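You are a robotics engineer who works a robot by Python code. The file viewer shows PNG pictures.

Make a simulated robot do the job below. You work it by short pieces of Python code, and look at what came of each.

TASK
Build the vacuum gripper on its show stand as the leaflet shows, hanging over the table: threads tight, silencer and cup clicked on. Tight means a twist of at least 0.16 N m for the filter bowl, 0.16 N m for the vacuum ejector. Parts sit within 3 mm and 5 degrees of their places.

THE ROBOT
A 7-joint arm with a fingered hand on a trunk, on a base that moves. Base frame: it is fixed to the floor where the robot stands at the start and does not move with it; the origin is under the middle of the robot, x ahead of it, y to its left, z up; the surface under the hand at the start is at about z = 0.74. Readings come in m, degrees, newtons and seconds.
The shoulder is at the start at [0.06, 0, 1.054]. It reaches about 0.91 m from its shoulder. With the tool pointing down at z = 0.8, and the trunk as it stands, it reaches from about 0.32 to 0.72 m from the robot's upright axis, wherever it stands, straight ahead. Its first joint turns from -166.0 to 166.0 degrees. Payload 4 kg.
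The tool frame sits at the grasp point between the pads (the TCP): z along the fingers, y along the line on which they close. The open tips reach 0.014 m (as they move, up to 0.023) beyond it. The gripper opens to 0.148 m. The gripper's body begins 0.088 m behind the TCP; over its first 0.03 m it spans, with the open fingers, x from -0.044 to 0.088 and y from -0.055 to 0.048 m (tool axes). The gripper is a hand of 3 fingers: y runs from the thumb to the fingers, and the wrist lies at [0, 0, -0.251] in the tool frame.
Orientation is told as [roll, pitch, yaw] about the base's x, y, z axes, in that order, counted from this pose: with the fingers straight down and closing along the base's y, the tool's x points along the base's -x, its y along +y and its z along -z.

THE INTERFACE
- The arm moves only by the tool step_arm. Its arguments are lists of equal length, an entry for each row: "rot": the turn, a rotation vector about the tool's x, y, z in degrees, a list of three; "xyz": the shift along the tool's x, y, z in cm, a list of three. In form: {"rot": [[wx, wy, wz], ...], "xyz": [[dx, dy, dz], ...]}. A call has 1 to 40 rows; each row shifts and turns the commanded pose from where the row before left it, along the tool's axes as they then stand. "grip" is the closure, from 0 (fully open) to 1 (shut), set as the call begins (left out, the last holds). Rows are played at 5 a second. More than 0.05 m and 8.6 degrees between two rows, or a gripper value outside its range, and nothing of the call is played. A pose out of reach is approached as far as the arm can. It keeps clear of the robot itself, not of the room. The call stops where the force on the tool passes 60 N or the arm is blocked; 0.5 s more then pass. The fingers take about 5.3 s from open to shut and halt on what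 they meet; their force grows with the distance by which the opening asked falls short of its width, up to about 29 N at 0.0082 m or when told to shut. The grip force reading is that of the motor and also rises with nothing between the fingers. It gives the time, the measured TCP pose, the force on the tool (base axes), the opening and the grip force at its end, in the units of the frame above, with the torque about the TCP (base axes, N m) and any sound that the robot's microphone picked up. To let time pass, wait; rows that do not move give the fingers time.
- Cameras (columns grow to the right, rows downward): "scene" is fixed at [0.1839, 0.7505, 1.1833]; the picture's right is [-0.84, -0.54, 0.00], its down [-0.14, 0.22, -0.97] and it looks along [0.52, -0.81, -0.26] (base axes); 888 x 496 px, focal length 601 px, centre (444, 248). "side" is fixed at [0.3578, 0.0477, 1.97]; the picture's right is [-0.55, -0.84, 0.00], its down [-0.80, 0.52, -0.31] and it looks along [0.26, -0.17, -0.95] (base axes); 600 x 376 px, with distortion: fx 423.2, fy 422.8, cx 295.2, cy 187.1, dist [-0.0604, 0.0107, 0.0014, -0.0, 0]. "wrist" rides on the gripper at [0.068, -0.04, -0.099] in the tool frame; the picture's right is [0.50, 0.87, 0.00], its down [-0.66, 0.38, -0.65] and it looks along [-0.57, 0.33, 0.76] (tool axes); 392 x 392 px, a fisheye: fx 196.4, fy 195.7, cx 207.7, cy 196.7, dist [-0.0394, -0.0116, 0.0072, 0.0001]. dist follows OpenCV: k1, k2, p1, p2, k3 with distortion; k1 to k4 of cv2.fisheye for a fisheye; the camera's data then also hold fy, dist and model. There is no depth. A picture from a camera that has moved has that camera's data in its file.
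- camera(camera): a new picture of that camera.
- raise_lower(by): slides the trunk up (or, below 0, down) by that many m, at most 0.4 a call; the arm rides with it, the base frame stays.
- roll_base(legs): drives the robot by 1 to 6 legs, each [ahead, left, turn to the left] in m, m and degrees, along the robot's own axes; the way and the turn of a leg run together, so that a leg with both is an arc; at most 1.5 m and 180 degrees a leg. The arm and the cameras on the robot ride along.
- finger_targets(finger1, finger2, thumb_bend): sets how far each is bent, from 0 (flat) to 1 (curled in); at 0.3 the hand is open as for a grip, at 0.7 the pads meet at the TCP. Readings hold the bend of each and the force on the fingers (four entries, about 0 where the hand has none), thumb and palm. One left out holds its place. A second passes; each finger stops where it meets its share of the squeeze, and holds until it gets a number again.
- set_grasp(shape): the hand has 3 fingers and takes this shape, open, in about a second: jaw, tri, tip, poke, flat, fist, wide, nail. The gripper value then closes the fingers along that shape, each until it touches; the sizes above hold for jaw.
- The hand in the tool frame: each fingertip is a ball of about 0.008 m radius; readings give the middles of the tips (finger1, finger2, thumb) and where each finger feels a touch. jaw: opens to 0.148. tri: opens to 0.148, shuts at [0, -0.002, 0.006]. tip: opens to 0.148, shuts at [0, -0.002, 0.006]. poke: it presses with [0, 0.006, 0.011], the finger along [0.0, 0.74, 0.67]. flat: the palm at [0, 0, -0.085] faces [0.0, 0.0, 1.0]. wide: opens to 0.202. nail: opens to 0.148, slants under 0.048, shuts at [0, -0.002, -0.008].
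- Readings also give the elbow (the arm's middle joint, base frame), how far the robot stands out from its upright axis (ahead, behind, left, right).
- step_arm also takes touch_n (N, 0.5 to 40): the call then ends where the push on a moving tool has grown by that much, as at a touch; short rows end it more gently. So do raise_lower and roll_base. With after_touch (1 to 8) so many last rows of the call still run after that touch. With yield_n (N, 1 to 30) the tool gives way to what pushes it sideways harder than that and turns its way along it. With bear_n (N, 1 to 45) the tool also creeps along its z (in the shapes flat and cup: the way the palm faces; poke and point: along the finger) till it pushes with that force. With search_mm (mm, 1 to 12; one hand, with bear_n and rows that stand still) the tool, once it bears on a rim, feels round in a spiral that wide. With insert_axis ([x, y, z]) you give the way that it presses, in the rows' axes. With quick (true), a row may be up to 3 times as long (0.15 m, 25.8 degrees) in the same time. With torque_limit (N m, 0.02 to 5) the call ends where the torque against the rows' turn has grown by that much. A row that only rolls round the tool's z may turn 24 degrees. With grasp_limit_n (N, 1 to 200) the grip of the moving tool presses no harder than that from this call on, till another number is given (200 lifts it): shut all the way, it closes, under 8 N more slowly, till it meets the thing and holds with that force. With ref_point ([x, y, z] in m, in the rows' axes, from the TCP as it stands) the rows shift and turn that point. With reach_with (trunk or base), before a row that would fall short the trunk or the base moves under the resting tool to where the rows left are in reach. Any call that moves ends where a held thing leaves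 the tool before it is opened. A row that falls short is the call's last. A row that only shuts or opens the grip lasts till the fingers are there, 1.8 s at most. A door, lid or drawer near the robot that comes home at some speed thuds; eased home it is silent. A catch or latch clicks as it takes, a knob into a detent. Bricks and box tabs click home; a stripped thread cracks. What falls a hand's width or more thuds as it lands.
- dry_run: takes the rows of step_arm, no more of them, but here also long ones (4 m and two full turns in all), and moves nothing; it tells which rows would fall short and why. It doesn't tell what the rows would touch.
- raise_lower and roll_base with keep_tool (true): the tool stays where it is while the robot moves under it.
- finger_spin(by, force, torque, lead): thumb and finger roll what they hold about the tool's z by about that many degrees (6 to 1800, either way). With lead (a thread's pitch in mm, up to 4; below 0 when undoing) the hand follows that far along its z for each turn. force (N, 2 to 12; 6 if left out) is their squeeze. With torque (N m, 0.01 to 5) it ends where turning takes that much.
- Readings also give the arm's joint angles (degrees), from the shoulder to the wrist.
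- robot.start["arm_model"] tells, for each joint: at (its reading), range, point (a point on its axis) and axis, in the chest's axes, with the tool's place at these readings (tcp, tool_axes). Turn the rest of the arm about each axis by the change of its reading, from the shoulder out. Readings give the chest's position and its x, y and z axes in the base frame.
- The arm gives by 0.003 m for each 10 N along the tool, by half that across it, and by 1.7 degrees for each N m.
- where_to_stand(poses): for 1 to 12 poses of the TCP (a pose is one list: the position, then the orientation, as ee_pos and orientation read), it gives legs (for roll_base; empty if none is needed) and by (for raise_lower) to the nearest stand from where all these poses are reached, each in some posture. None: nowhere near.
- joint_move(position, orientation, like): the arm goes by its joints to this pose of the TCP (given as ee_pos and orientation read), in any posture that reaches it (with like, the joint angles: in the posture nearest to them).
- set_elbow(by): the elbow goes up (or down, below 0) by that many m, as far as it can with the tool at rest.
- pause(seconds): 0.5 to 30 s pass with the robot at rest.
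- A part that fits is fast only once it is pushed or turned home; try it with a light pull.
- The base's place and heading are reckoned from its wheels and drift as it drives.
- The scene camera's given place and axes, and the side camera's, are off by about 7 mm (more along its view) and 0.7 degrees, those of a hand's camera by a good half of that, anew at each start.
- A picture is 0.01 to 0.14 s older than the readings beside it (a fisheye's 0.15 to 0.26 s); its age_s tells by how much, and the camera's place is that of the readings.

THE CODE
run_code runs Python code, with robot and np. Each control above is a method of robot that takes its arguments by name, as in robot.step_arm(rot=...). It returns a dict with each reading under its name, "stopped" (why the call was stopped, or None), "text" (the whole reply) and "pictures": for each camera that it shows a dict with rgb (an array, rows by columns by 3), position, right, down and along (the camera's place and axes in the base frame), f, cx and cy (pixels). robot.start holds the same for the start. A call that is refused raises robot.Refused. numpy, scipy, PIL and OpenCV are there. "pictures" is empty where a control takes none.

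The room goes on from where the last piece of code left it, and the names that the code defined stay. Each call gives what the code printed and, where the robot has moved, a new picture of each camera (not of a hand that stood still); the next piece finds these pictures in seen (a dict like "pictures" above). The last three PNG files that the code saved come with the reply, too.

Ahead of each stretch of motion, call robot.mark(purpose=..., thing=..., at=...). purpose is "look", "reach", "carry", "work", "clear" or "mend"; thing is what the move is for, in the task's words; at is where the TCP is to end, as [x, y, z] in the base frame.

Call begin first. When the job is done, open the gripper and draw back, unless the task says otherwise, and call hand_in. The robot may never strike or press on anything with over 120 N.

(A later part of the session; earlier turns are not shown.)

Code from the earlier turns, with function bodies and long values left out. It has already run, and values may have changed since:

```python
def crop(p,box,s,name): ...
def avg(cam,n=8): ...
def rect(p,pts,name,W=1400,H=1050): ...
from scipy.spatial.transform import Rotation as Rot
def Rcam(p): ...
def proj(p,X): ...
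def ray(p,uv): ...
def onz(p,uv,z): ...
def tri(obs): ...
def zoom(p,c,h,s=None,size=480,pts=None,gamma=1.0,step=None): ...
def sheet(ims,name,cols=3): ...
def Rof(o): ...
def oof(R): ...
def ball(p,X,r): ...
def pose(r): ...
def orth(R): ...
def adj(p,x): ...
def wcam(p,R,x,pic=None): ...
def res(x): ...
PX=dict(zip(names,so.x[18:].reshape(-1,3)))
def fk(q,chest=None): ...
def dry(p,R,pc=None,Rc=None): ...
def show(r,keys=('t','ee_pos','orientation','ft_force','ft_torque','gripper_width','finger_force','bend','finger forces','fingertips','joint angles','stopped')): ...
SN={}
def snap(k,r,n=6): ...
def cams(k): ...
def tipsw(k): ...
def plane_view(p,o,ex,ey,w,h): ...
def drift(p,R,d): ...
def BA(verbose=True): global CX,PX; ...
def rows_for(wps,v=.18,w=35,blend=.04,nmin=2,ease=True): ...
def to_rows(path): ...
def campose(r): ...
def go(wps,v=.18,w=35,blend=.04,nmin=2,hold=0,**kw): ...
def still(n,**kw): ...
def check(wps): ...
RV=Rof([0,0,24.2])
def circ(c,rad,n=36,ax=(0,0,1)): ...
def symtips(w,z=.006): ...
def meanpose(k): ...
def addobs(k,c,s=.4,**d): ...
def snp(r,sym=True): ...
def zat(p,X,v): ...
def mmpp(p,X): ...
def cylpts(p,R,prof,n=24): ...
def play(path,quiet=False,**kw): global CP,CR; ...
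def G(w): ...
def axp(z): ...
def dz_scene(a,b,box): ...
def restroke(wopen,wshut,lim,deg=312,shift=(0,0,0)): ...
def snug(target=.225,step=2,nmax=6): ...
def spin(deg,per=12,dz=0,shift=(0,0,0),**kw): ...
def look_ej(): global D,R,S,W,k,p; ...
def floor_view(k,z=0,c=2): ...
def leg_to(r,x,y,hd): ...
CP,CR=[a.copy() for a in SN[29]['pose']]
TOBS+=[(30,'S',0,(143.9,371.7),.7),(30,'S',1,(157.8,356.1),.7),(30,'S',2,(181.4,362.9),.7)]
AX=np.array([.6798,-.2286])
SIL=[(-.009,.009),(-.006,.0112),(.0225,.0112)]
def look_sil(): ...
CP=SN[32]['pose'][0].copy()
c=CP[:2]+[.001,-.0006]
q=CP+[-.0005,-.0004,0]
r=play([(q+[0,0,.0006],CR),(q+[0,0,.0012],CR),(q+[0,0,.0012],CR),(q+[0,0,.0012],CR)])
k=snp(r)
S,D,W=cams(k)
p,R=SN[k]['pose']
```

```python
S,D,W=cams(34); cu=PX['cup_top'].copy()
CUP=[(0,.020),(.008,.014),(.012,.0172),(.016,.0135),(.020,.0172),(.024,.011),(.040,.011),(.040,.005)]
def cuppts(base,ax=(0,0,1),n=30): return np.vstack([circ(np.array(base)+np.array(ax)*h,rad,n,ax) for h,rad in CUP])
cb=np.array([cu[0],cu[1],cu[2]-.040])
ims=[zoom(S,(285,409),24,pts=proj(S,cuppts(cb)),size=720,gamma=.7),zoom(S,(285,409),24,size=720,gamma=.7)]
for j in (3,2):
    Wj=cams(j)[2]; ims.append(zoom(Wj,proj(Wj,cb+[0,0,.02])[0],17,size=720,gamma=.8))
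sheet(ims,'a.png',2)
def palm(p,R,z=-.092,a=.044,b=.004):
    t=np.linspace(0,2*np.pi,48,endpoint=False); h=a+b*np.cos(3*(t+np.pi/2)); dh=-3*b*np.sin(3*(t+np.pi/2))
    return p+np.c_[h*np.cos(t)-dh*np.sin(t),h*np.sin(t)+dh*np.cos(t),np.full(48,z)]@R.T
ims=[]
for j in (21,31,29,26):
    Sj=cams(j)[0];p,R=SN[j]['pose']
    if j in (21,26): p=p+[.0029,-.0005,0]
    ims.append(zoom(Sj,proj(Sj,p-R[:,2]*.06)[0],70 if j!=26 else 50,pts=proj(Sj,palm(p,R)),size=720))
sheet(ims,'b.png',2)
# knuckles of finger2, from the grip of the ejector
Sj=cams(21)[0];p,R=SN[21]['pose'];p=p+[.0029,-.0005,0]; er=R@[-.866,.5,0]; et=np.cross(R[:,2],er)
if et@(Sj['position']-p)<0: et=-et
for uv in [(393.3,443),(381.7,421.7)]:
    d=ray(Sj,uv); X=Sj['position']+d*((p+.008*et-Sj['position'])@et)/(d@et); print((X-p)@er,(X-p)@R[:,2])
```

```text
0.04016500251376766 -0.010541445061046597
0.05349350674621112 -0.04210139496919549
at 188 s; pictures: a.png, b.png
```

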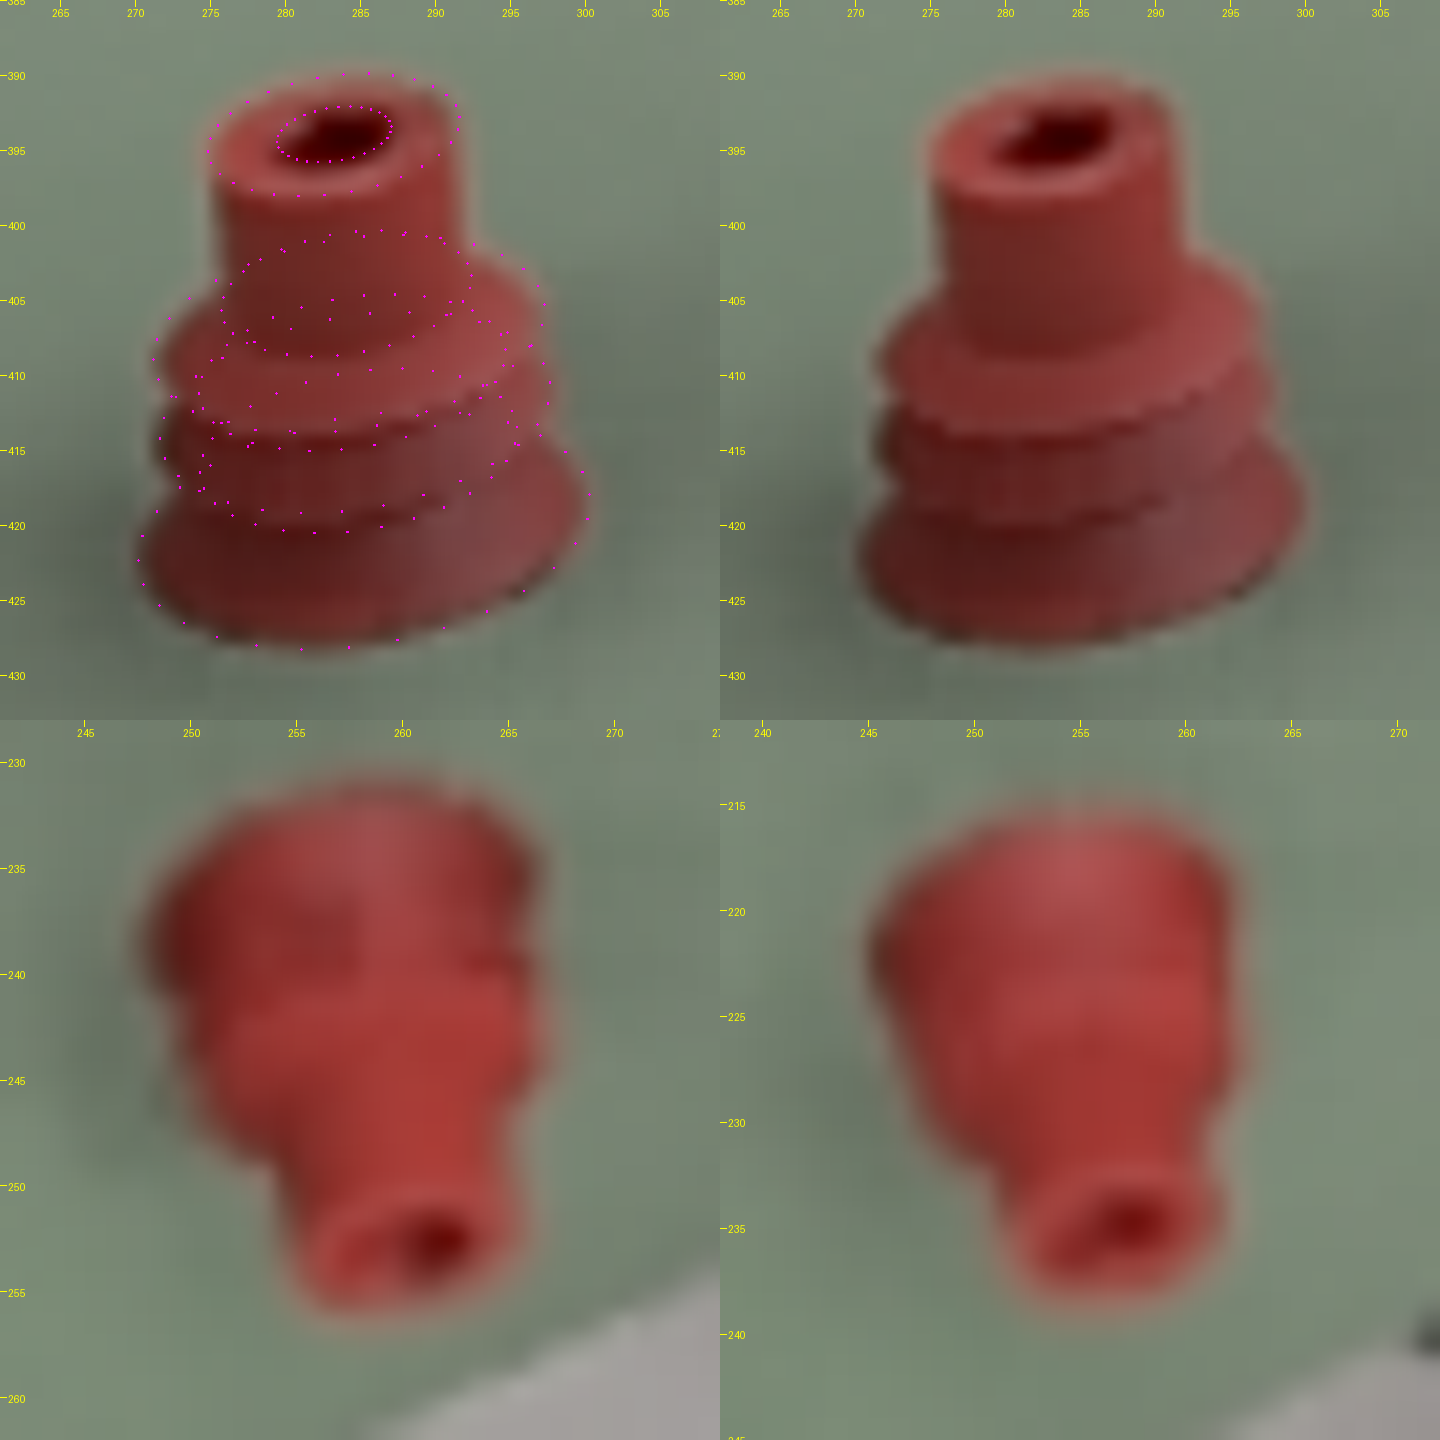

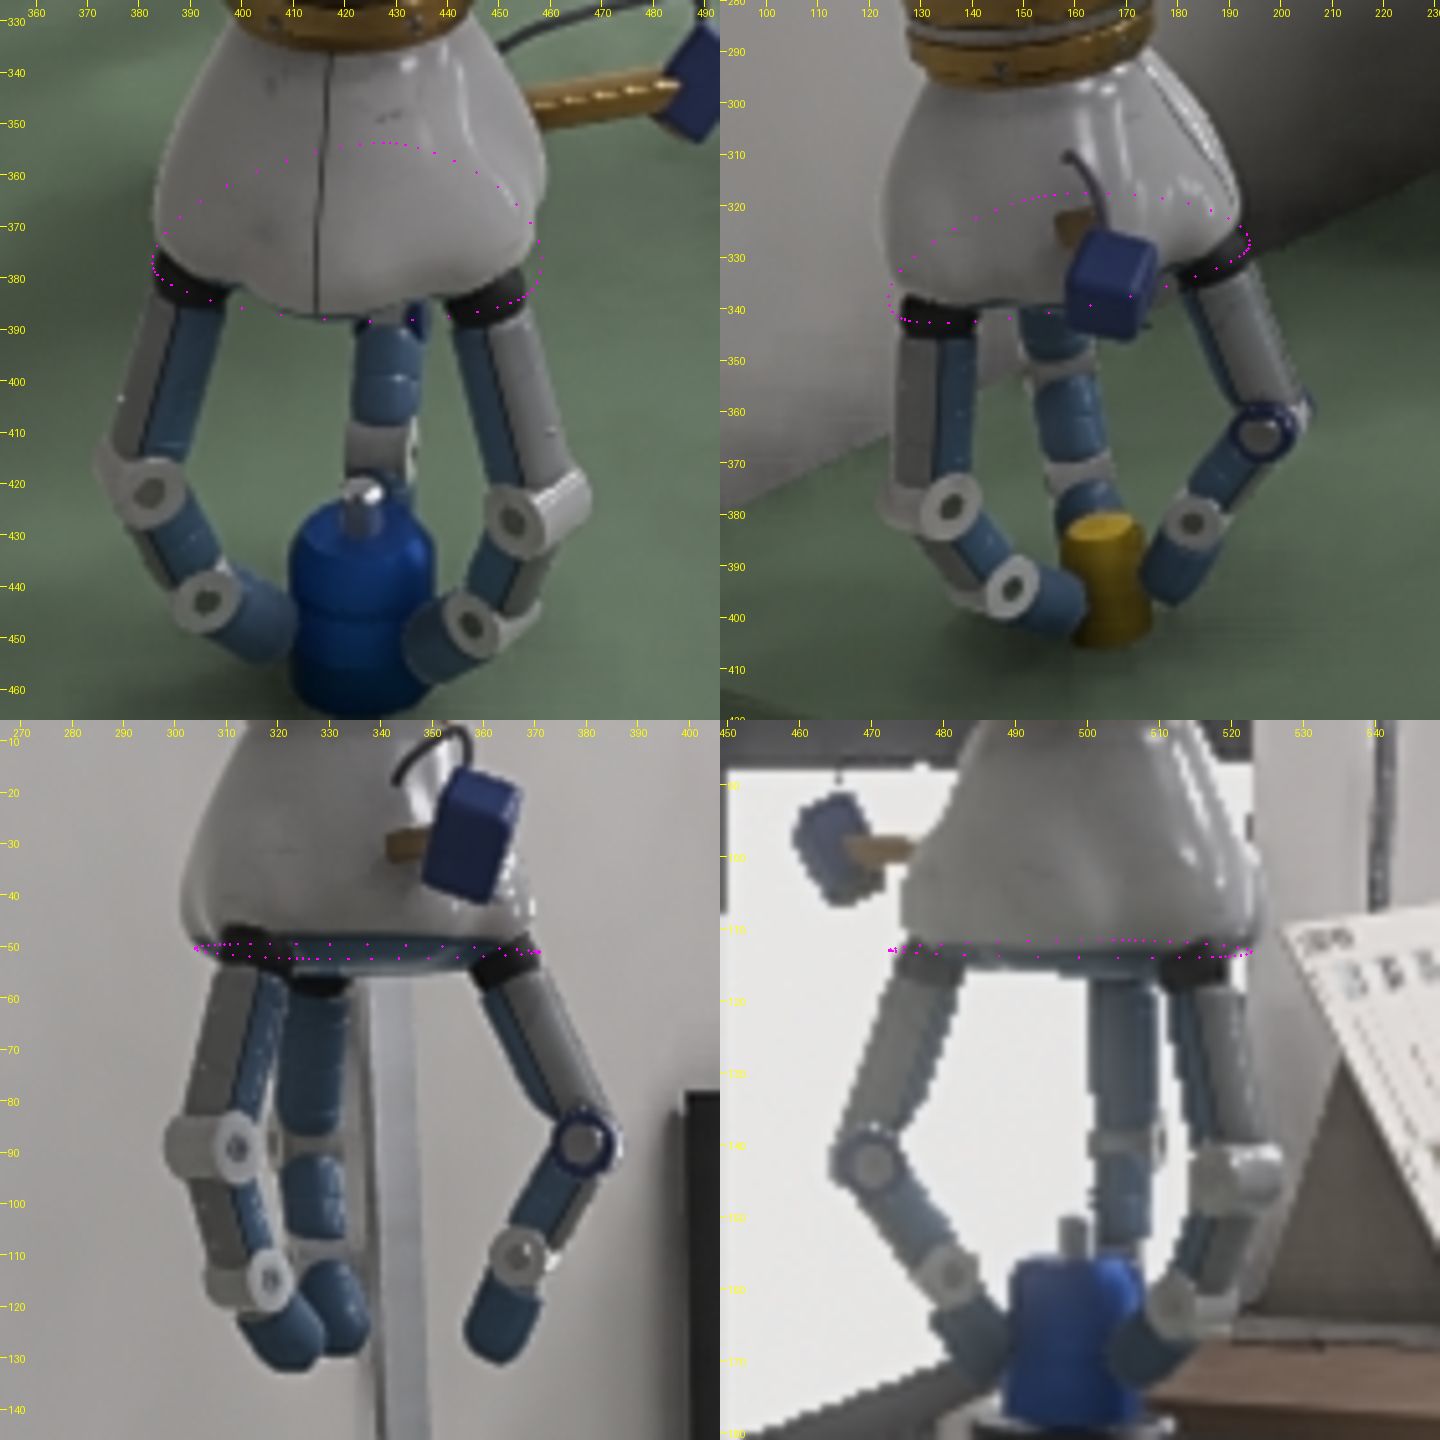

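```python
def Rtilt(al,th): 
    a=np.radians(al); d=np.array([np.cos(a),np.sin(a),0]); return Rot.from_rotvec(np.cross([0,0,-1.],d)*np.radians(th)).as_matrix()@Rof([0,0,al-90])
PIN=np.array([0,.0099,.0055])
RC=Rtilt(38,41); RT=Rtilt(26,41); print(RC.round(2),oof(RC))
gp=cb+[0,0,.0335]-RC@PIN; sp=np.array([.6798,-.228,.8555])-RT@PIN
for off in ([.15,.02,0],[.20,.03,0]):
    off=np.array(off)
    check([(CP+[0,0,.05],RV),(np.array([.63,.05,1.02])+off,Rtilt(70,20)),(gp+off+[-.02,-.015,.06],RC),(gp+off,RC),(gp+off+[-.02,-.01,.06],RC),(np.array([.61,.02,.83])+off,Rtilt(32,41)),(sp+off+[-.03,0,-.03],RT),(sp+off+[0,0,-.03],RT),(sp+off,RT),(sp+off+[-.06,-.03,.01],RT),(sp+off+[-.11,-.05,.09],RT)])
```

```text
[[-0.62  0.59  0.52]
 [ 0.79  0.46  0.4 ]
 [-0.    0.66 -0.75]] [ 41.   0. -52.]
would fall short: row 6, 7 (row 6: joint 4 at its end (1 is at the shoulder); short by 0.021 m and 1.0 degrees; another posture of the arm reaches the last pose; with reach_with the robot looks for a place from which the rows are in reach)
fingertips at the last pose, as now bent (base frame): [[0.714, -0.244, 0.945], [0.727, -0.271, 0.945], [0.704, -0.266, 0.928]]
every row is in reach
fingertips at the last pose, as now bent (base frame): [[0.764, -0.234, 0.945], [0.777, -0.261, 0.945], [0.754, -0.256, 0.928]]
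at 188 s; pictures: scene, wrist, side
```

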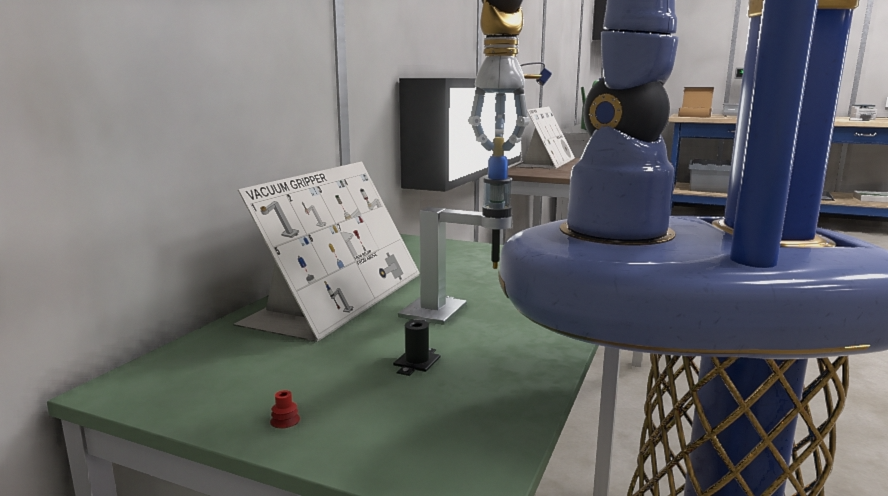

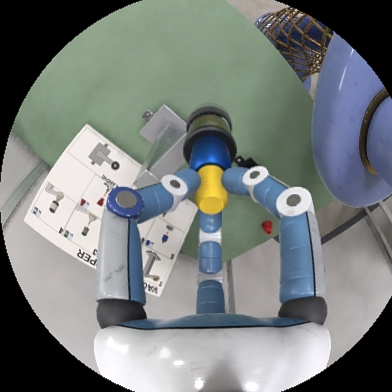

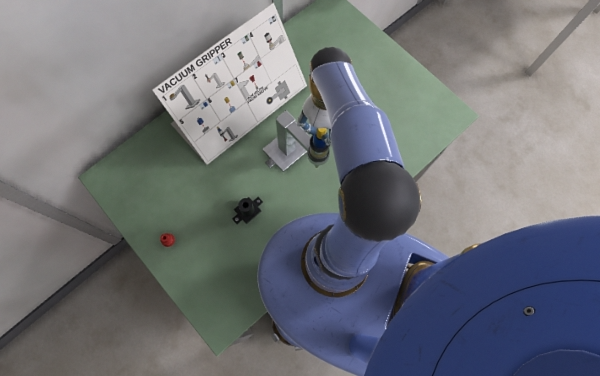

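```python
RC=Rtilt(58,41); gp=cb+[0,0,.0335]-RC@PIN; off=np.array([.235,.04,0])
check([(CP+[0,0,.05],RV),(np.array([.62,.03,1.02])+off,Rtilt(80,20)),(gp+off+[-.015,-.025,.06],RC),(gp+off,RC),(gp+off+[-.02,-.01,.06],RC),(np.array([.61,.02,.84])+off,Rtilt(44,41)),(sp+off+[-.03,0,-.03],RT),(sp+off+[0,0,-.03],RT),(sp+off,RT),(sp+off+[-.06,-.03,.01],RT),(sp+off+[-.11,-.05,.09],RT)])
robot.mark(purpose='clear',thing='silencer',at=[float(AX[0]),float(AX[1]),1.14])
r=still(1,grip=G(.036),quiet=True)
r=go([(CP+[0,0,.056],RV)],v=.08)
k=snp(r); S,D,W=cams(k); k35=k
robot.mark(purpose='reach',thing='cup',at=[float(v) for v in gp])
r=robot.roll_base(legs=[leg_to(r,.137,-.169,33.7)]); show(r)
STN=3; k=snp(r); CP,CR=[a.copy() for a in SN[k]['pose']]; S,D,W=cams(k)
PX['sil2']=np.array([.6795,-.2285,1.092])
allp=np.array([PX[n] for n in PX if n[:2] in('hs','hc','sc','l1','l2','l4','cu')or n in('stem_tip','sil2')])
sheet([zoom(W,proj(W,PX[n])[0],hh,pts=proj(W,allp),gamma=.8) for n,hh in [('stem_tip',15),('cup_top',15),('hs1',25),('sc2',25),('l4',15),('sil2',15)]]+[zoom(S,proj(S,t)[0],15,pts=ball(S,t,.008)) for t in tipsw(k)],'a.png')
sheet([zoom(S,(497,175),50,size=720),zoom(cams(k35)[2],(208,140),40,size=720)],'b.png')
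```

```text
every row is in reach
fingertips at the last pose, as now bent (base frame): [[0.799, -0.224, 0.945], [0.812, -0.251, 0.945], [0.789, -0.246, 0.928]]
t: 191.0 | ee_pos: [0.6799, -0.2307, 1.1412] | orientation: [-0.1, 0.0, 24.2] | ft_force: [0.5, -0.6, 0.7] | ft_torque: [0.03, 0.0, -0.02] | gripper_width: 0.0367 | finger_force: 0.1 | bend: [0.61, 0.6, 0.6] | finger forces: [0.0, 0.1, 0.0, 0.0, 0.0, 0.1] | fingertips: [[0.0229, 0.0134, 0.0056], [-0.0219, 0.0127, 0.005], [-0.0003, -0.0265, 0.0061]] | joint angles: [47.1, -9.6, -12.2, 123.0, -2.1, 66.4, -138.9] | joints allow a turn about the tool's z of: [320.0, -30.0]
cmd [ 0.6783 -0.2307  1.1404] [ 0.   0.  24.2] cam [ 0.6802 -0.2299  1.1402] [-0.   -0.02 24.11]
snap 35 [ 0.68   -0.2303  1.1407] [-0.05 -0.01 24.16]
t: 193.3 | ee_pos: [0.4437, -0.2716, 1.1408] | orientation: [0.2, -0.1, 24.0] | ft_force: [0.1, -0.4, 0.0] | ft_torque: [0.01, -0.01, -0.03] | gripper_width: 0.0367 | finger_force: 0.0 | bend: [0.61, 0.6, 0.6] | finger forces: [0.0, 0.2, 0.1, 0.0, 0.0, 0.0] | fingertips: [[0.0229, 0.0134, 0.0056], [-0.0219, 0.0127, 0.005], [-0.0003, -0.0265, 0.0061]] | joint angles: [47.1, -9.6, -12.2, 123.1, -2.1, 66.3, -138.9]
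snap 36 [ 0.4433 -0.2709  1.141 ] [ 0.09 -0.12 23.97]
at 193 s; pictures: scene, wrist, side, a.png, b.png
```

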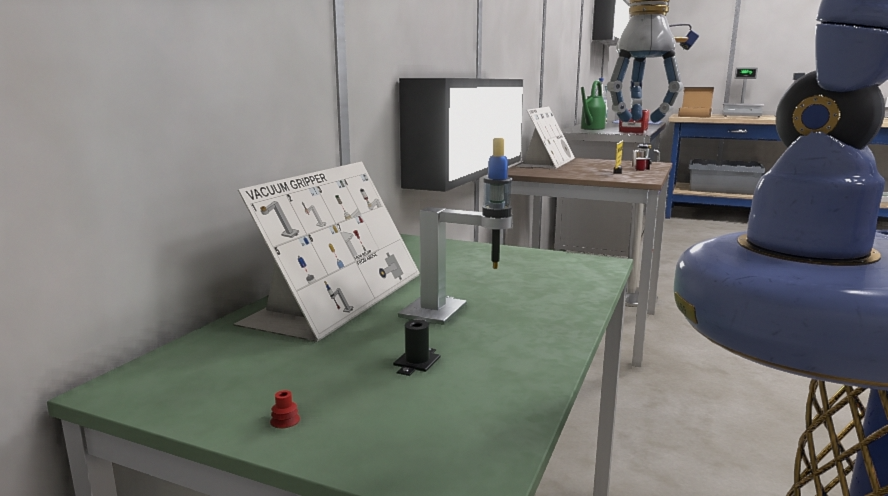

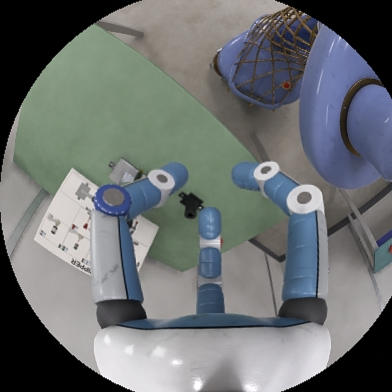

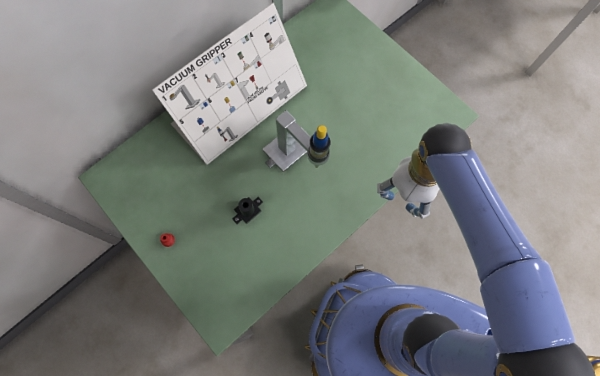

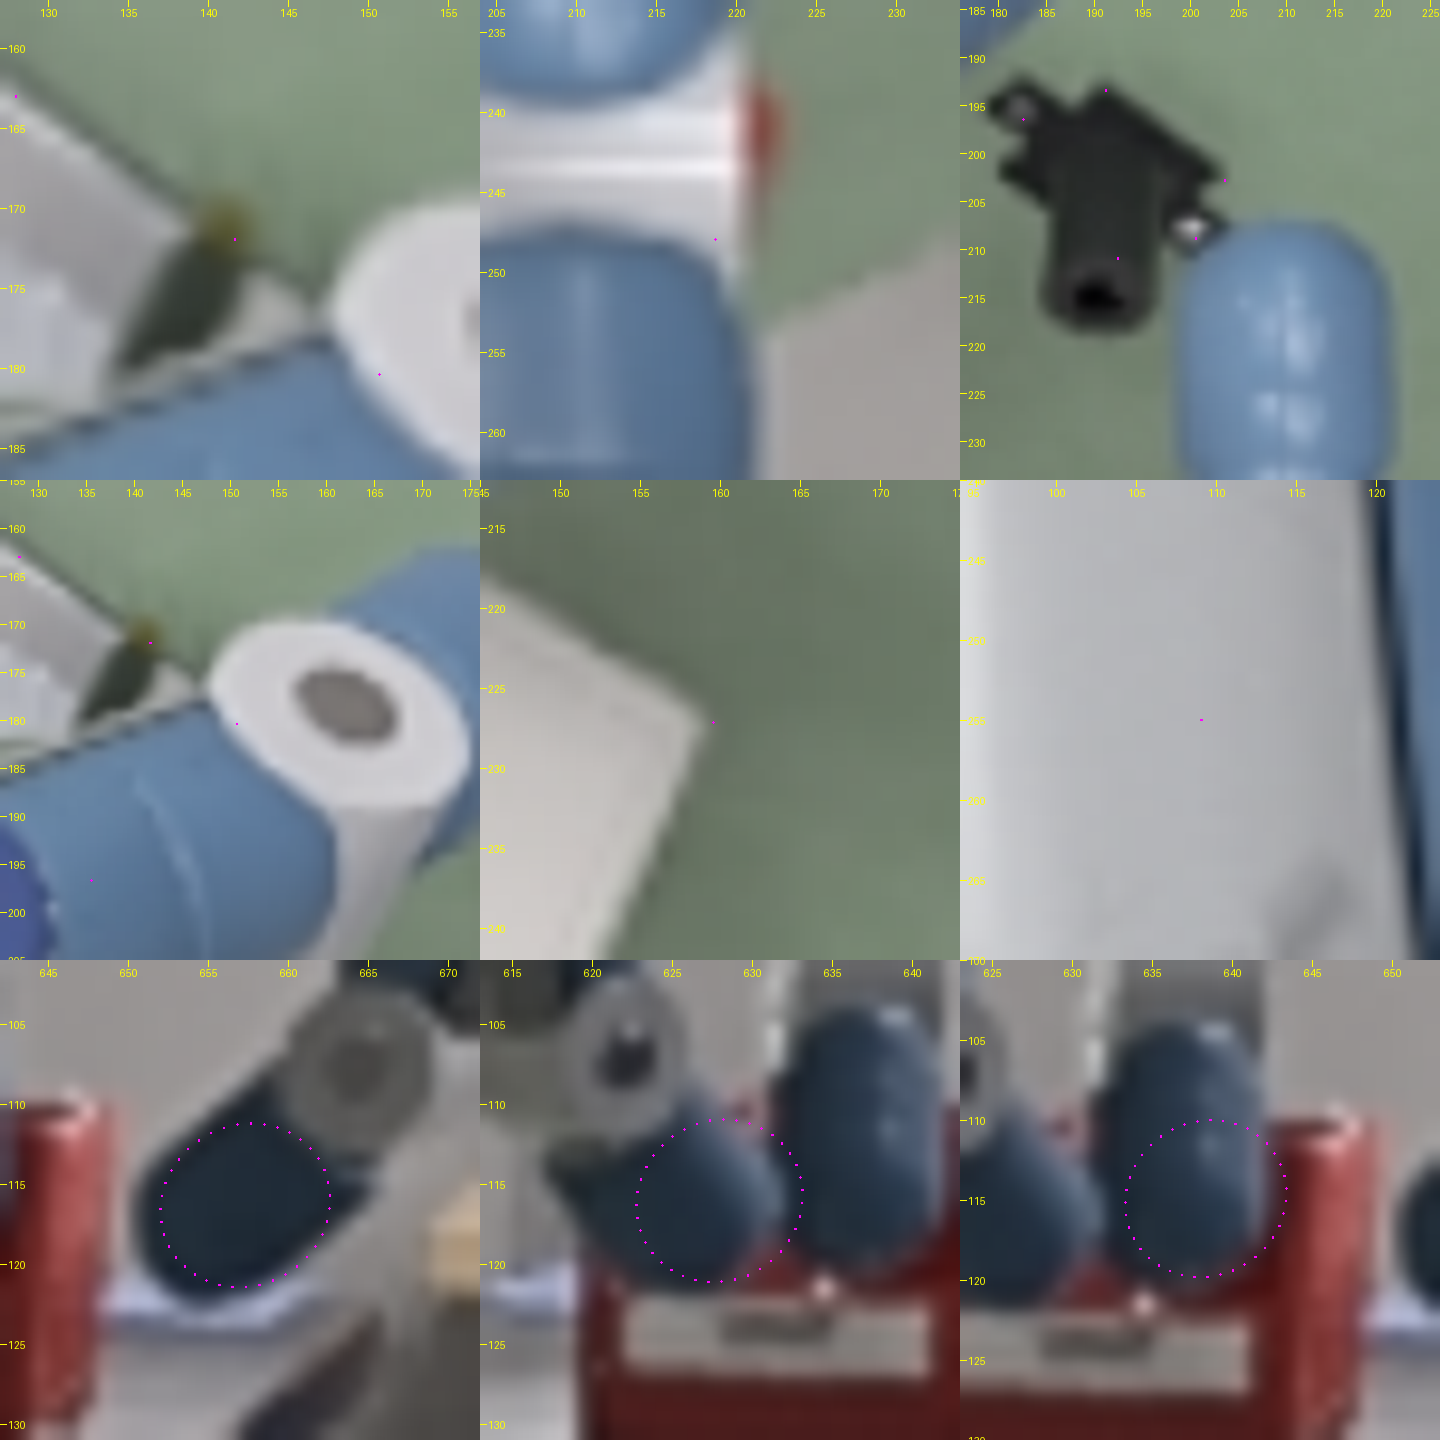

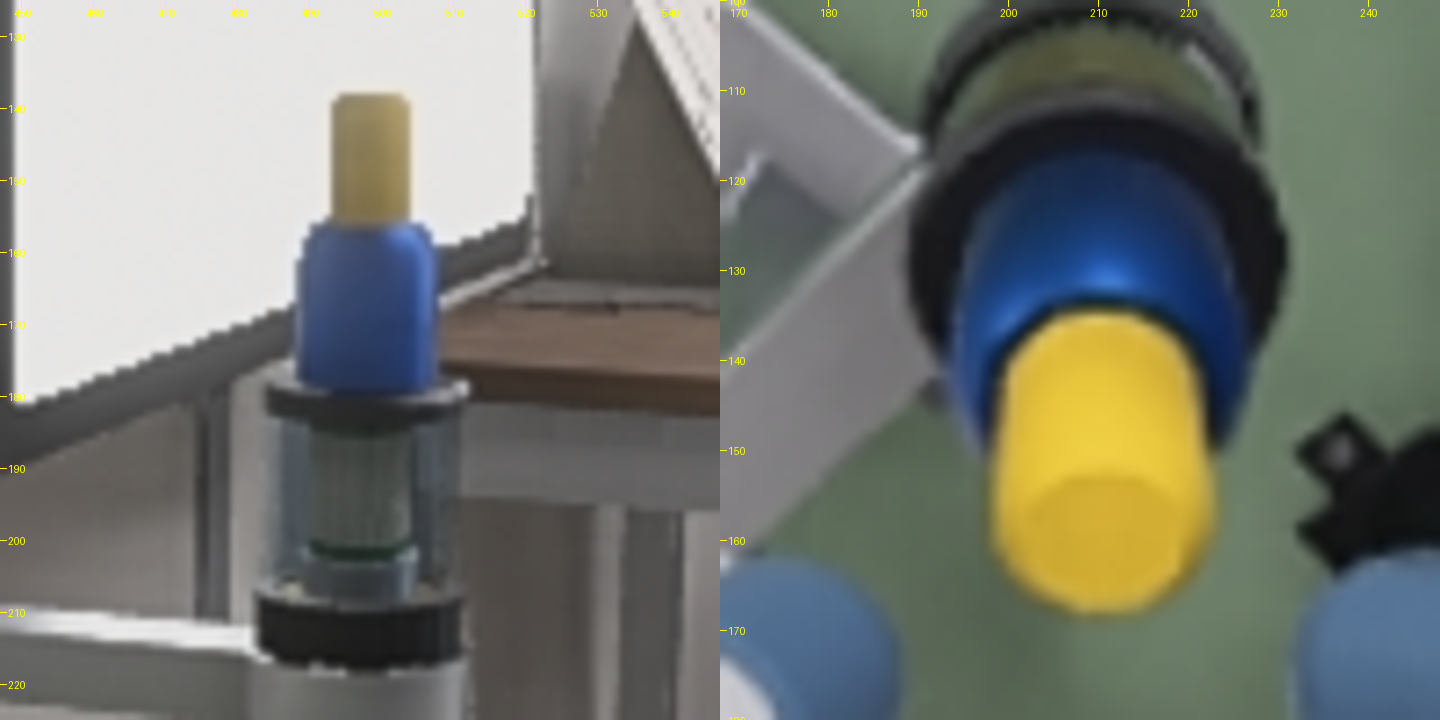

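```python
addobs(36,'W',stem_tip=(141.3,171),hs1=(200,207.7),hs2=(182.3,195.3),hc2=(204,202),hc3=(191,192.3)); addobs(36,'W',.7,l4=(159.2,226.7))
TOBS+=[(36,'S',0,(655.7,117),.6),(36,'S',1,(626.7,116.6),.6),(36,'S',2,(637,115.3),.6)]
BA(); CP,CR=[a.copy() for a in SN[36]['pose']]
cu=PX['cup_top'].copy(); cb=cu-[0,0,.040]; gp=cb+[0,0,.0335]-RC@PIN
dC=np.array([np.cos(np.radians(58)),np.sin(np.radians(58)),0])
r=go([([.60,.02,1.0],Rtilt(82,22)),(gp-dC*.045+[0,0,.075],RC),(gp-dC*.016+[0,0,.028],RC)],v=.16,blend=.03,grip=G(.04),hold=2)
k=snp(r); S,D,W=cams(k)
def look_cup(base=None,ax=(0,0,1),hs=50):
    b_=cb if base is None else base; allp=cuppts(b_,ax)
    sheet([zoom(S,proj(S,b_+[0,0,.035])[0]+[10,0],hs,pts=np.vstack([proj(S,allp)]+[ball(S,t,.008) for t in tipsw(k)]),size=720,gamma=.8),zoom(W,proj(W,b_+[0,0,.025])[0],50,pts=proj(W,allp),size=720,gamma=.8)],'b.png',2)
look_cup()
```

```text
tip 4 S 0 [ 1.3 -0.3]
[[-0.0001 -0.007   0.0061  0.0076  0.0057 -0.014 ]
 [ 0.0021  0.0001  0.0031  0.0041  0.0042 -0.0009]
 [ 0.007  -0.0055 -0.0039 -0.0045  0.003   0.0003]] drift [ 0.0037 -0.0044 -0.0035  0.0013 -0.0041  0.0039 -0.0011 -0.0041  0.005 ] rms 0.56
bowl_base [ 0.5923 -0.5568  0.7405] [2.3 3.5 2.4]
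bowl_lid [ 0.5912 -0.5527  0.8068] [1.6 1.6 1. ]
bowl_stub [ 0.5911 -0.5532  0.8205] [1.6 1.6 0.9]
bush [ 0.6783 -0.2317  0.9656] [1.  1.4 0.7]
cup_top [0.7553 0.239  0.7814] [1.7 1.6 0.8]
ej_stub [0.5465 0.2091 0.7919] [1.5 1.6 0.7]
ej_top [ 0.679  -0.2323  1.0699] [1.1 1.5 0.8]
filt_cap [ 0.9456 -0.5049  0.7745] [1.6 1.7 1. ]
head [ 0.7039 -0.005   0.8758] [1.1 1.4 0.6]
sil_top [0.9342 0.2969 0.7724] [2.  1.7 1. ]
stem_stub [ 0.7037 -0.0051  0.892 ] [1.1 1.5 0.9]
stem_tip [ 0.6781 -0.2308  0.8473] [1.1 1.3 0.9]
t: 198.5 | ee_pos: [0.7409, 0.2165, 0.7997] | orientation: [41.0, 0.1, -31.9] | ft_force: [0.0, 0.2, -0.2] | mean force: [0.71, 0.34, -0.24] | ft_torque: [-0.03, -0.01, -0.01] | gripper_width: 0.0405 | finger_force: 0.1 | bend: [0.59, 0.59, 0.59] | finger forces: [0.1, 0.1, 0.1, 0.1, 0.0, 0.0] | fingertips: [[0.0235, 0.0139, 0.006], [-0.0242, 0.0143, 0.0058], [-0.0009, -0.0278, 0.0054]] | joint angles: [32.2, 73.3, 34.9, 83.7, 52.8, -1.6, -106.9] | joints allow a turn about the tool's z of: [340.0, -270.0]
cmd [0.7409 0.2161 0.8005] [ 41.   0. -32.] cam [0.7408 0.2169 0.8008] [ 41.05   0.06 -31.87]
snap 37 [0.7408 0.2167 0.8003] [ 41.03   0.08 -31.88]
at 199 s; pictures: scene, wrist, side, b.png
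```

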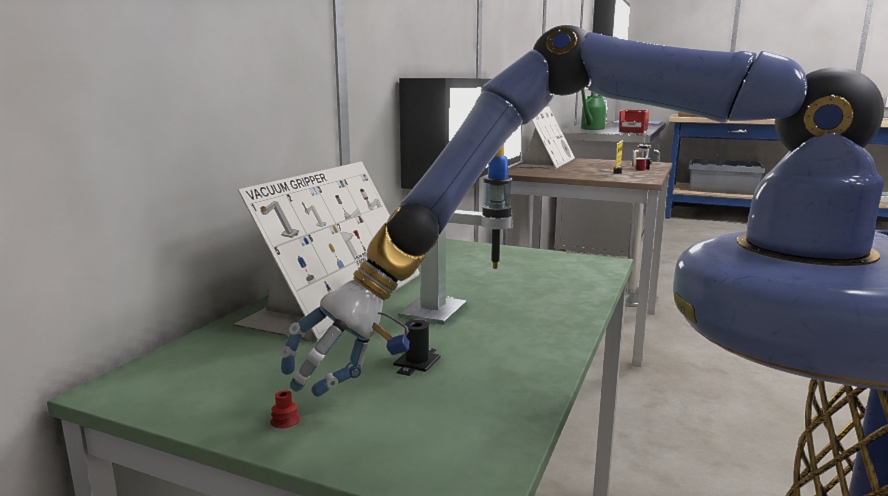

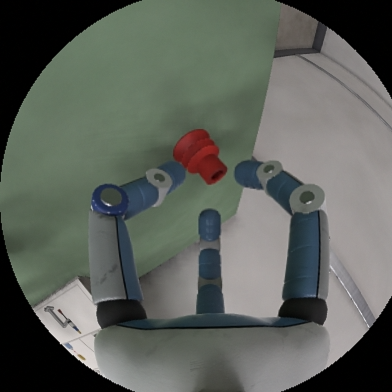

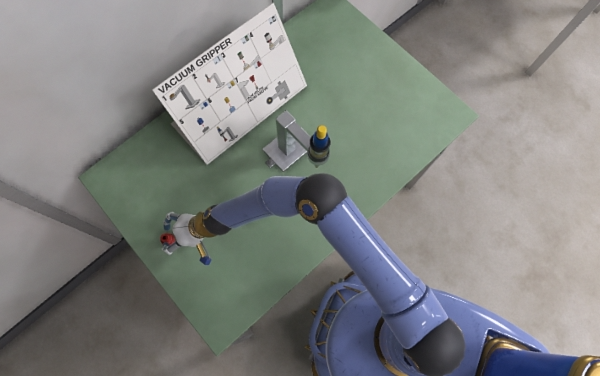

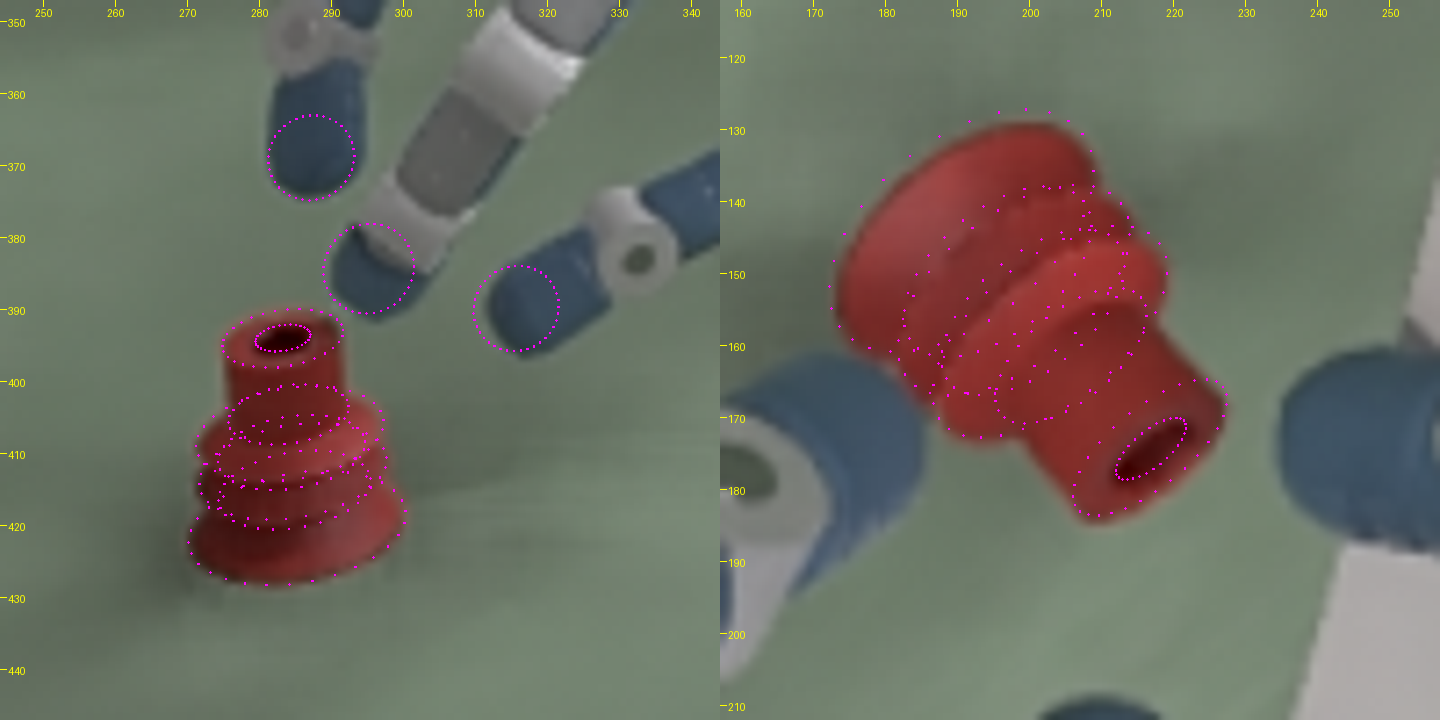

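```python
CP=SN[37]['pose'][0].copy()
print(tri([(S,np.array((283.3,394.0))),(W,np.array((216.9,174.9)))]))
r=go([(gp-dC*.003+[0,0,.008],RC),(gp,RC)],v=.02,blend=.004,grip=G(.036),touch_n=3,hold=1)
k=snp(r); S,D,W=cams(k); look_cup(hs=36)
def rel_tips():
    p,R=SN[k]['pose']; T=np.array(r['fingertips'])@R.T+p-cb; L=np.cross([0,0,1],dC); print('fwd,left,up',(np.c_[T@dC,T@L,T[:,2]]*1000).round(1))
rel_tips()
```

```text
(array([0.7555146 , 0.23890642, 0.78142321]), [array([-0.1, -0.2]), array([-0.1, -0.3])])
t: 201.1 | ee_pos: [0.7505, 0.2301, 0.7732] | orientation: [41.0, 0.1, -31.9] | ft_force: [1.1, 0.0, 0.8] | ft_torque: [-0.02, 0.02, -0.01] | gripper_width: 0.035 | finger_force: 0.0 | bend: [0.6, 0.6, 0.61] | finger forces: [0.0, 0.0, 0.0, 0.1, 0.1, 0.1] | fingertips: [[0.0222, 0.0137, 0.006], [-0.0231, 0.0135, 0.0059], [0.0006, -0.0263, 0.0062]] | joint angles: [28.7, 77.8, 32.6, 77.0, 52.4, 0.1, -106.0] | joints allow a turn about the tool's z of: [360.0, -280.0]
cmd [0.7494 0.2296 0.7725] [ 41.   0. -32.] cam [0.7509 0.228  0.7716] [ 40.98   0.15 -31.91]
snap 38 [0.7507 0.229  0.7724] [ 40.99   0.12 -31.9 ]
fwd,left,up [[  3.3  20.8  35.5]
 [  3.2 -24.5  35.4]
 [-26.7  -0.8   9.1]]
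at 201 s; pictures: scene, wrist, side, b.png
```

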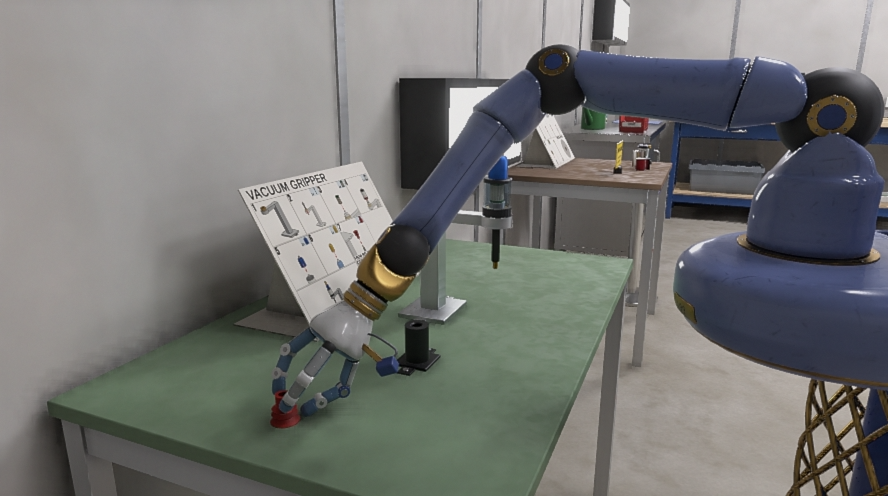

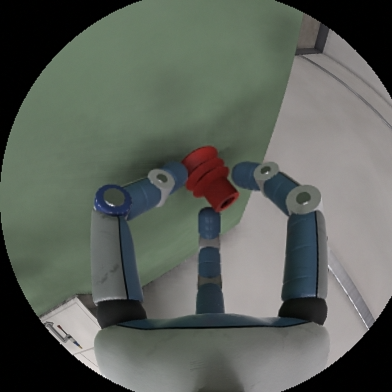

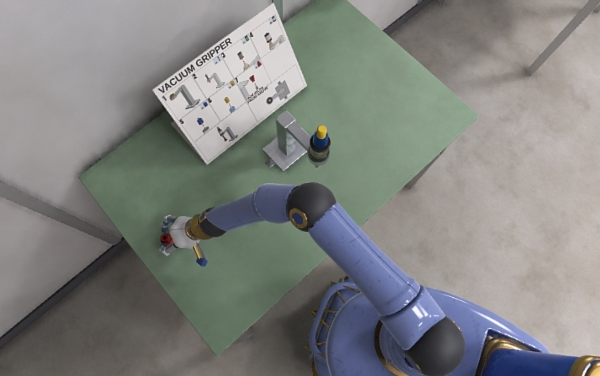

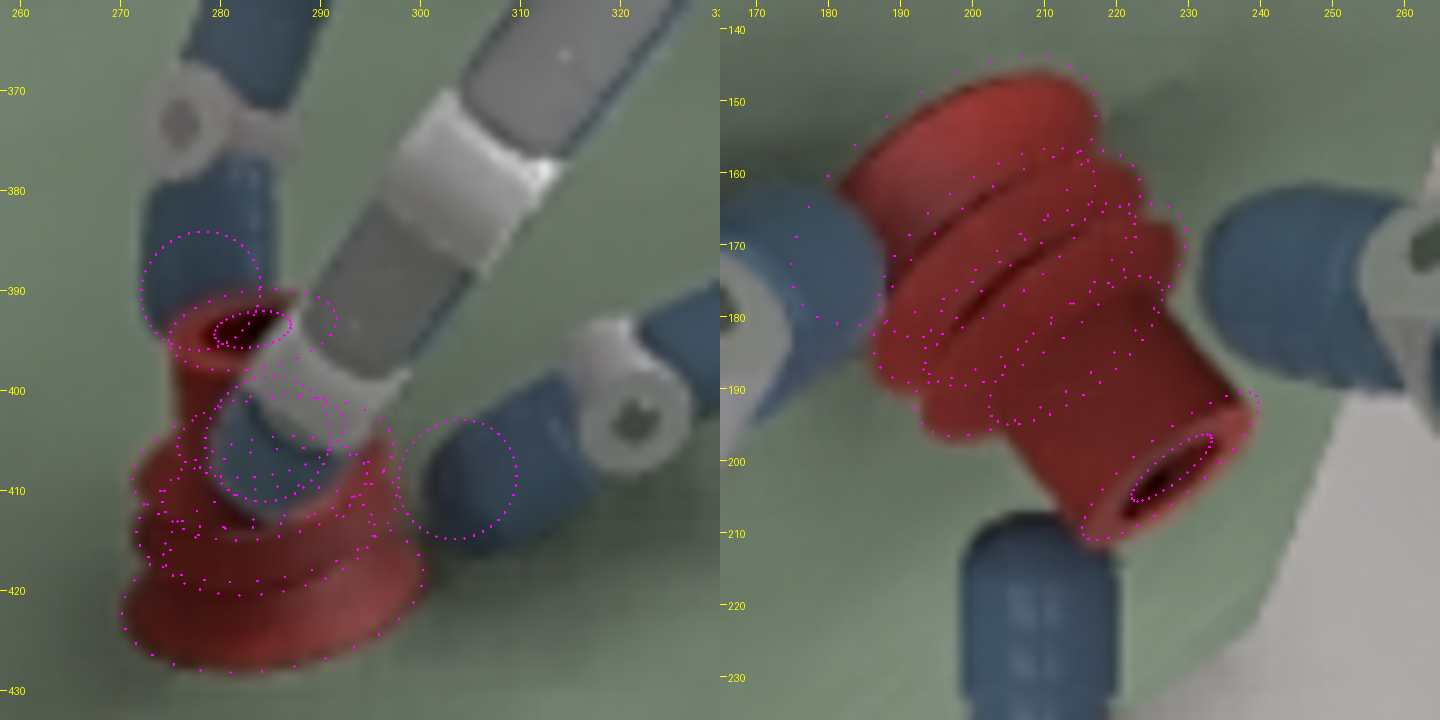

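```python
r=robot.finger_targets(finger1=0.652,finger2=0.658); show(r)
k=snp(r,sym=False); S,D,W=cams(k); look_cup(hs=36); rel_tips()
```

```text
t: 202.3 | ee_pos: [0.7506, 0.2302, 0.7733] | orientation: [41.1, 0.0, -31.9] | ft_force: [0.7, 1.1, 0.5] | mean force: [0.23, -0.1, -0.12] | ft_torque: [-0.02, 0.0, 0.0] | gripper_width: 0.0244 | finger_force: 1.9 | bend: [0.64, 0.63, 0.61] | finger forces: [1.4, 1.6, 0.1, 0.0, 0.0, 0.1] | fingertips: [[0.0173, 0.0088, 0.0056], [-0.0179, 0.0096, 0.0064], [0.0006, -0.0263, 0.0062]] | touch: [[0.0112, 0.0101, 0.0072], [-0.0112, 0.0095, 0.0068], -] | joint angles: [28.7, 77.8, 32.7, 77.0, 52.4, 0.0, -106.0]
snap 39 [0.7508 0.2291 0.7725] [ 41.05   0.06 -31.91]
fwd,left,up [[ -0.5  15.9  32.7]
 [  0.7 -19.3  32.6]
 [-26.5  -0.8   9.2]]
at 202 s; pictures: scene, wrist, side, b.png
```

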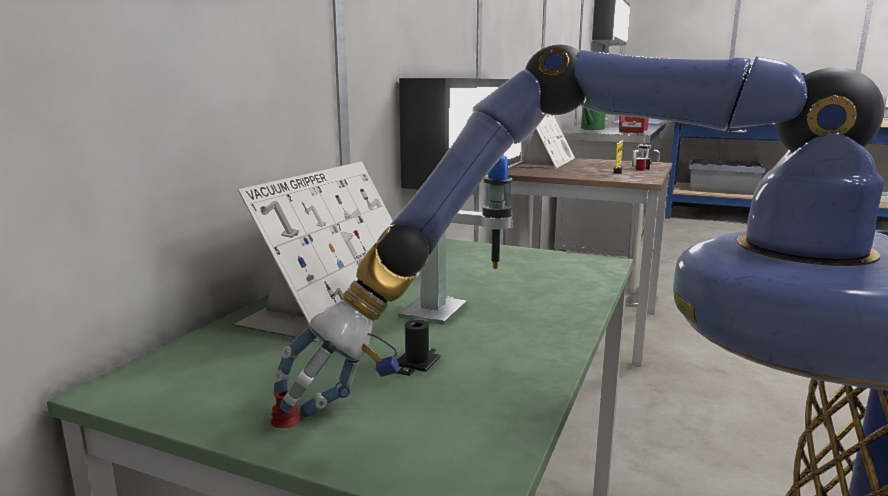

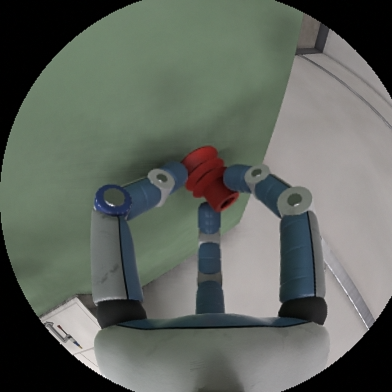

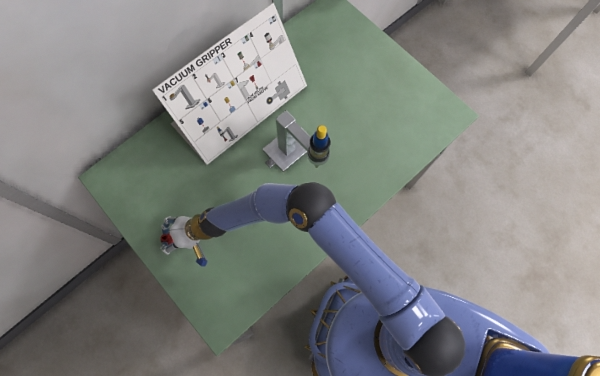

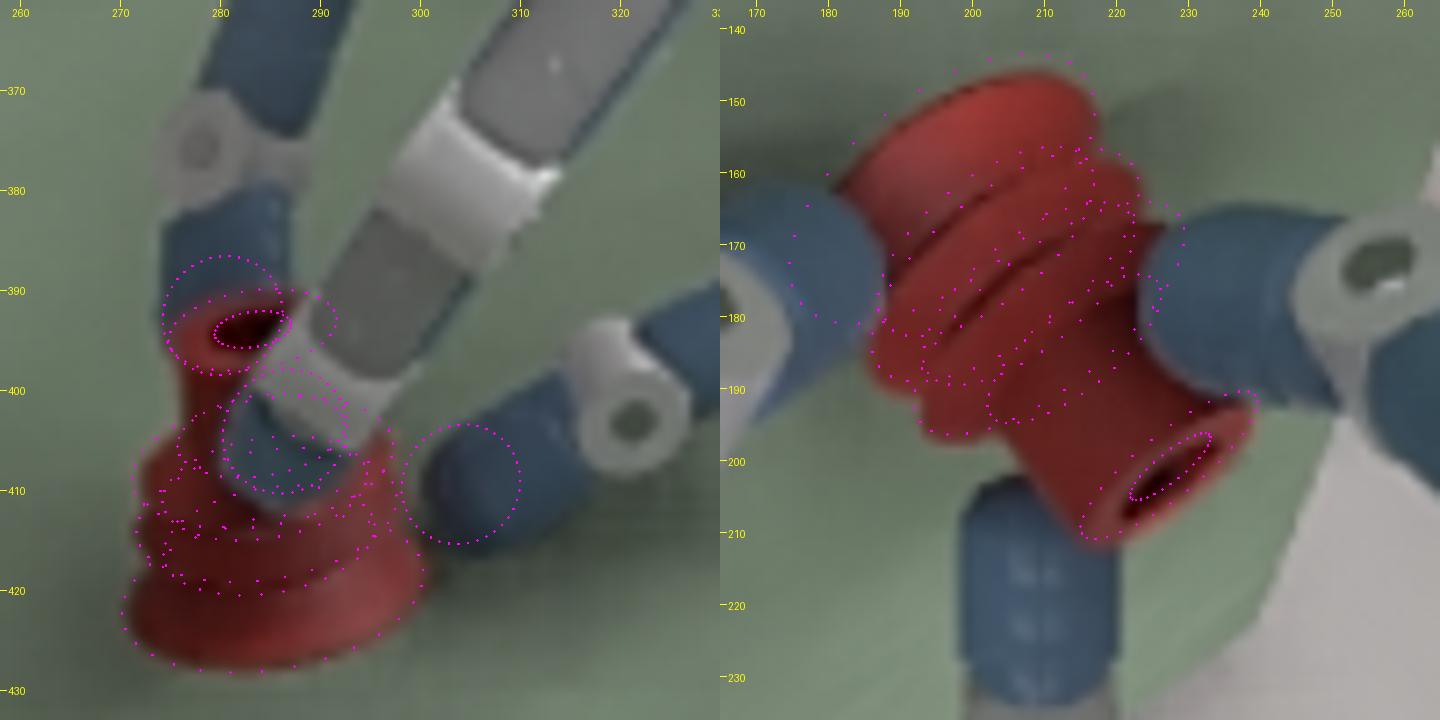

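```python
tipw=PX['stem_tip'].copy(); sp=tipw+[0,0,.0075]-RT@PIN
robot.mark(purpose='carry',thing='cup',at=[float(v) for v in sp])
r=play([(CP+[0,0,.001],CR),(CP+[0,0,.002],CR),(CP+[0,0,.003],CR)],grasp_limit_n=14)
if r['finger forces'][0]<3 and r['finger forces'][0]>.5:
    r=robot.finger_targets(finger1=0.657,finger2=0.659); show(r)
k=snp(r,sym=False); S,D,W=cams(k); look_cup(cb+[0,0,.003],hs=36); rel_tips()
```

```text
t: 203.1 | ee_pos: [0.7511, 0.2287, 0.7753] | orientation: [41.0, 0.0, -32.0] | ft_force: [0.6, 0.4, -0.2] | ft_torque: [-0.01, 0.01, 0.02] | gripper_width: 0.0236 | finger_force: 6.2 | bend: [0.64, 0.64, 0.61] | finger forces: [6.0, 6.0, 0.0, 0.0, 0.1, 0.0] | fingertips: [[0.0155, 0.0091, 0.007], [-0.0169, 0.009, 0.0067], [0.0006, -0.0263, 0.0062]] | touch: [[0.0114, 0.0089, 0.0069], [-0.0109, 0.0079, 0.0061], -] | joint angles: [28.6, 77.3, 32.4, 77.3, 52.6, 0.2, -105.7] | joints allow a turn about the tool's z of: [360.0, -280.0]
cmd [0.7494 0.2296 0.7755] [ 41.   0. -32.] cam [0.7513 0.229  0.777 ] [ 41.15   0.04 -31.87]
snap 40 [0.7512 0.2289 0.7762] [ 41.07   0.02 -31.94]
fwd,left,up [[  0.6  13.6  35.5]
 [  0.4 -18.8  35.6]
 [-26.5  -1.3  12.8]]
at 203 s; pictures: scene, wrist, side, b.png
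```

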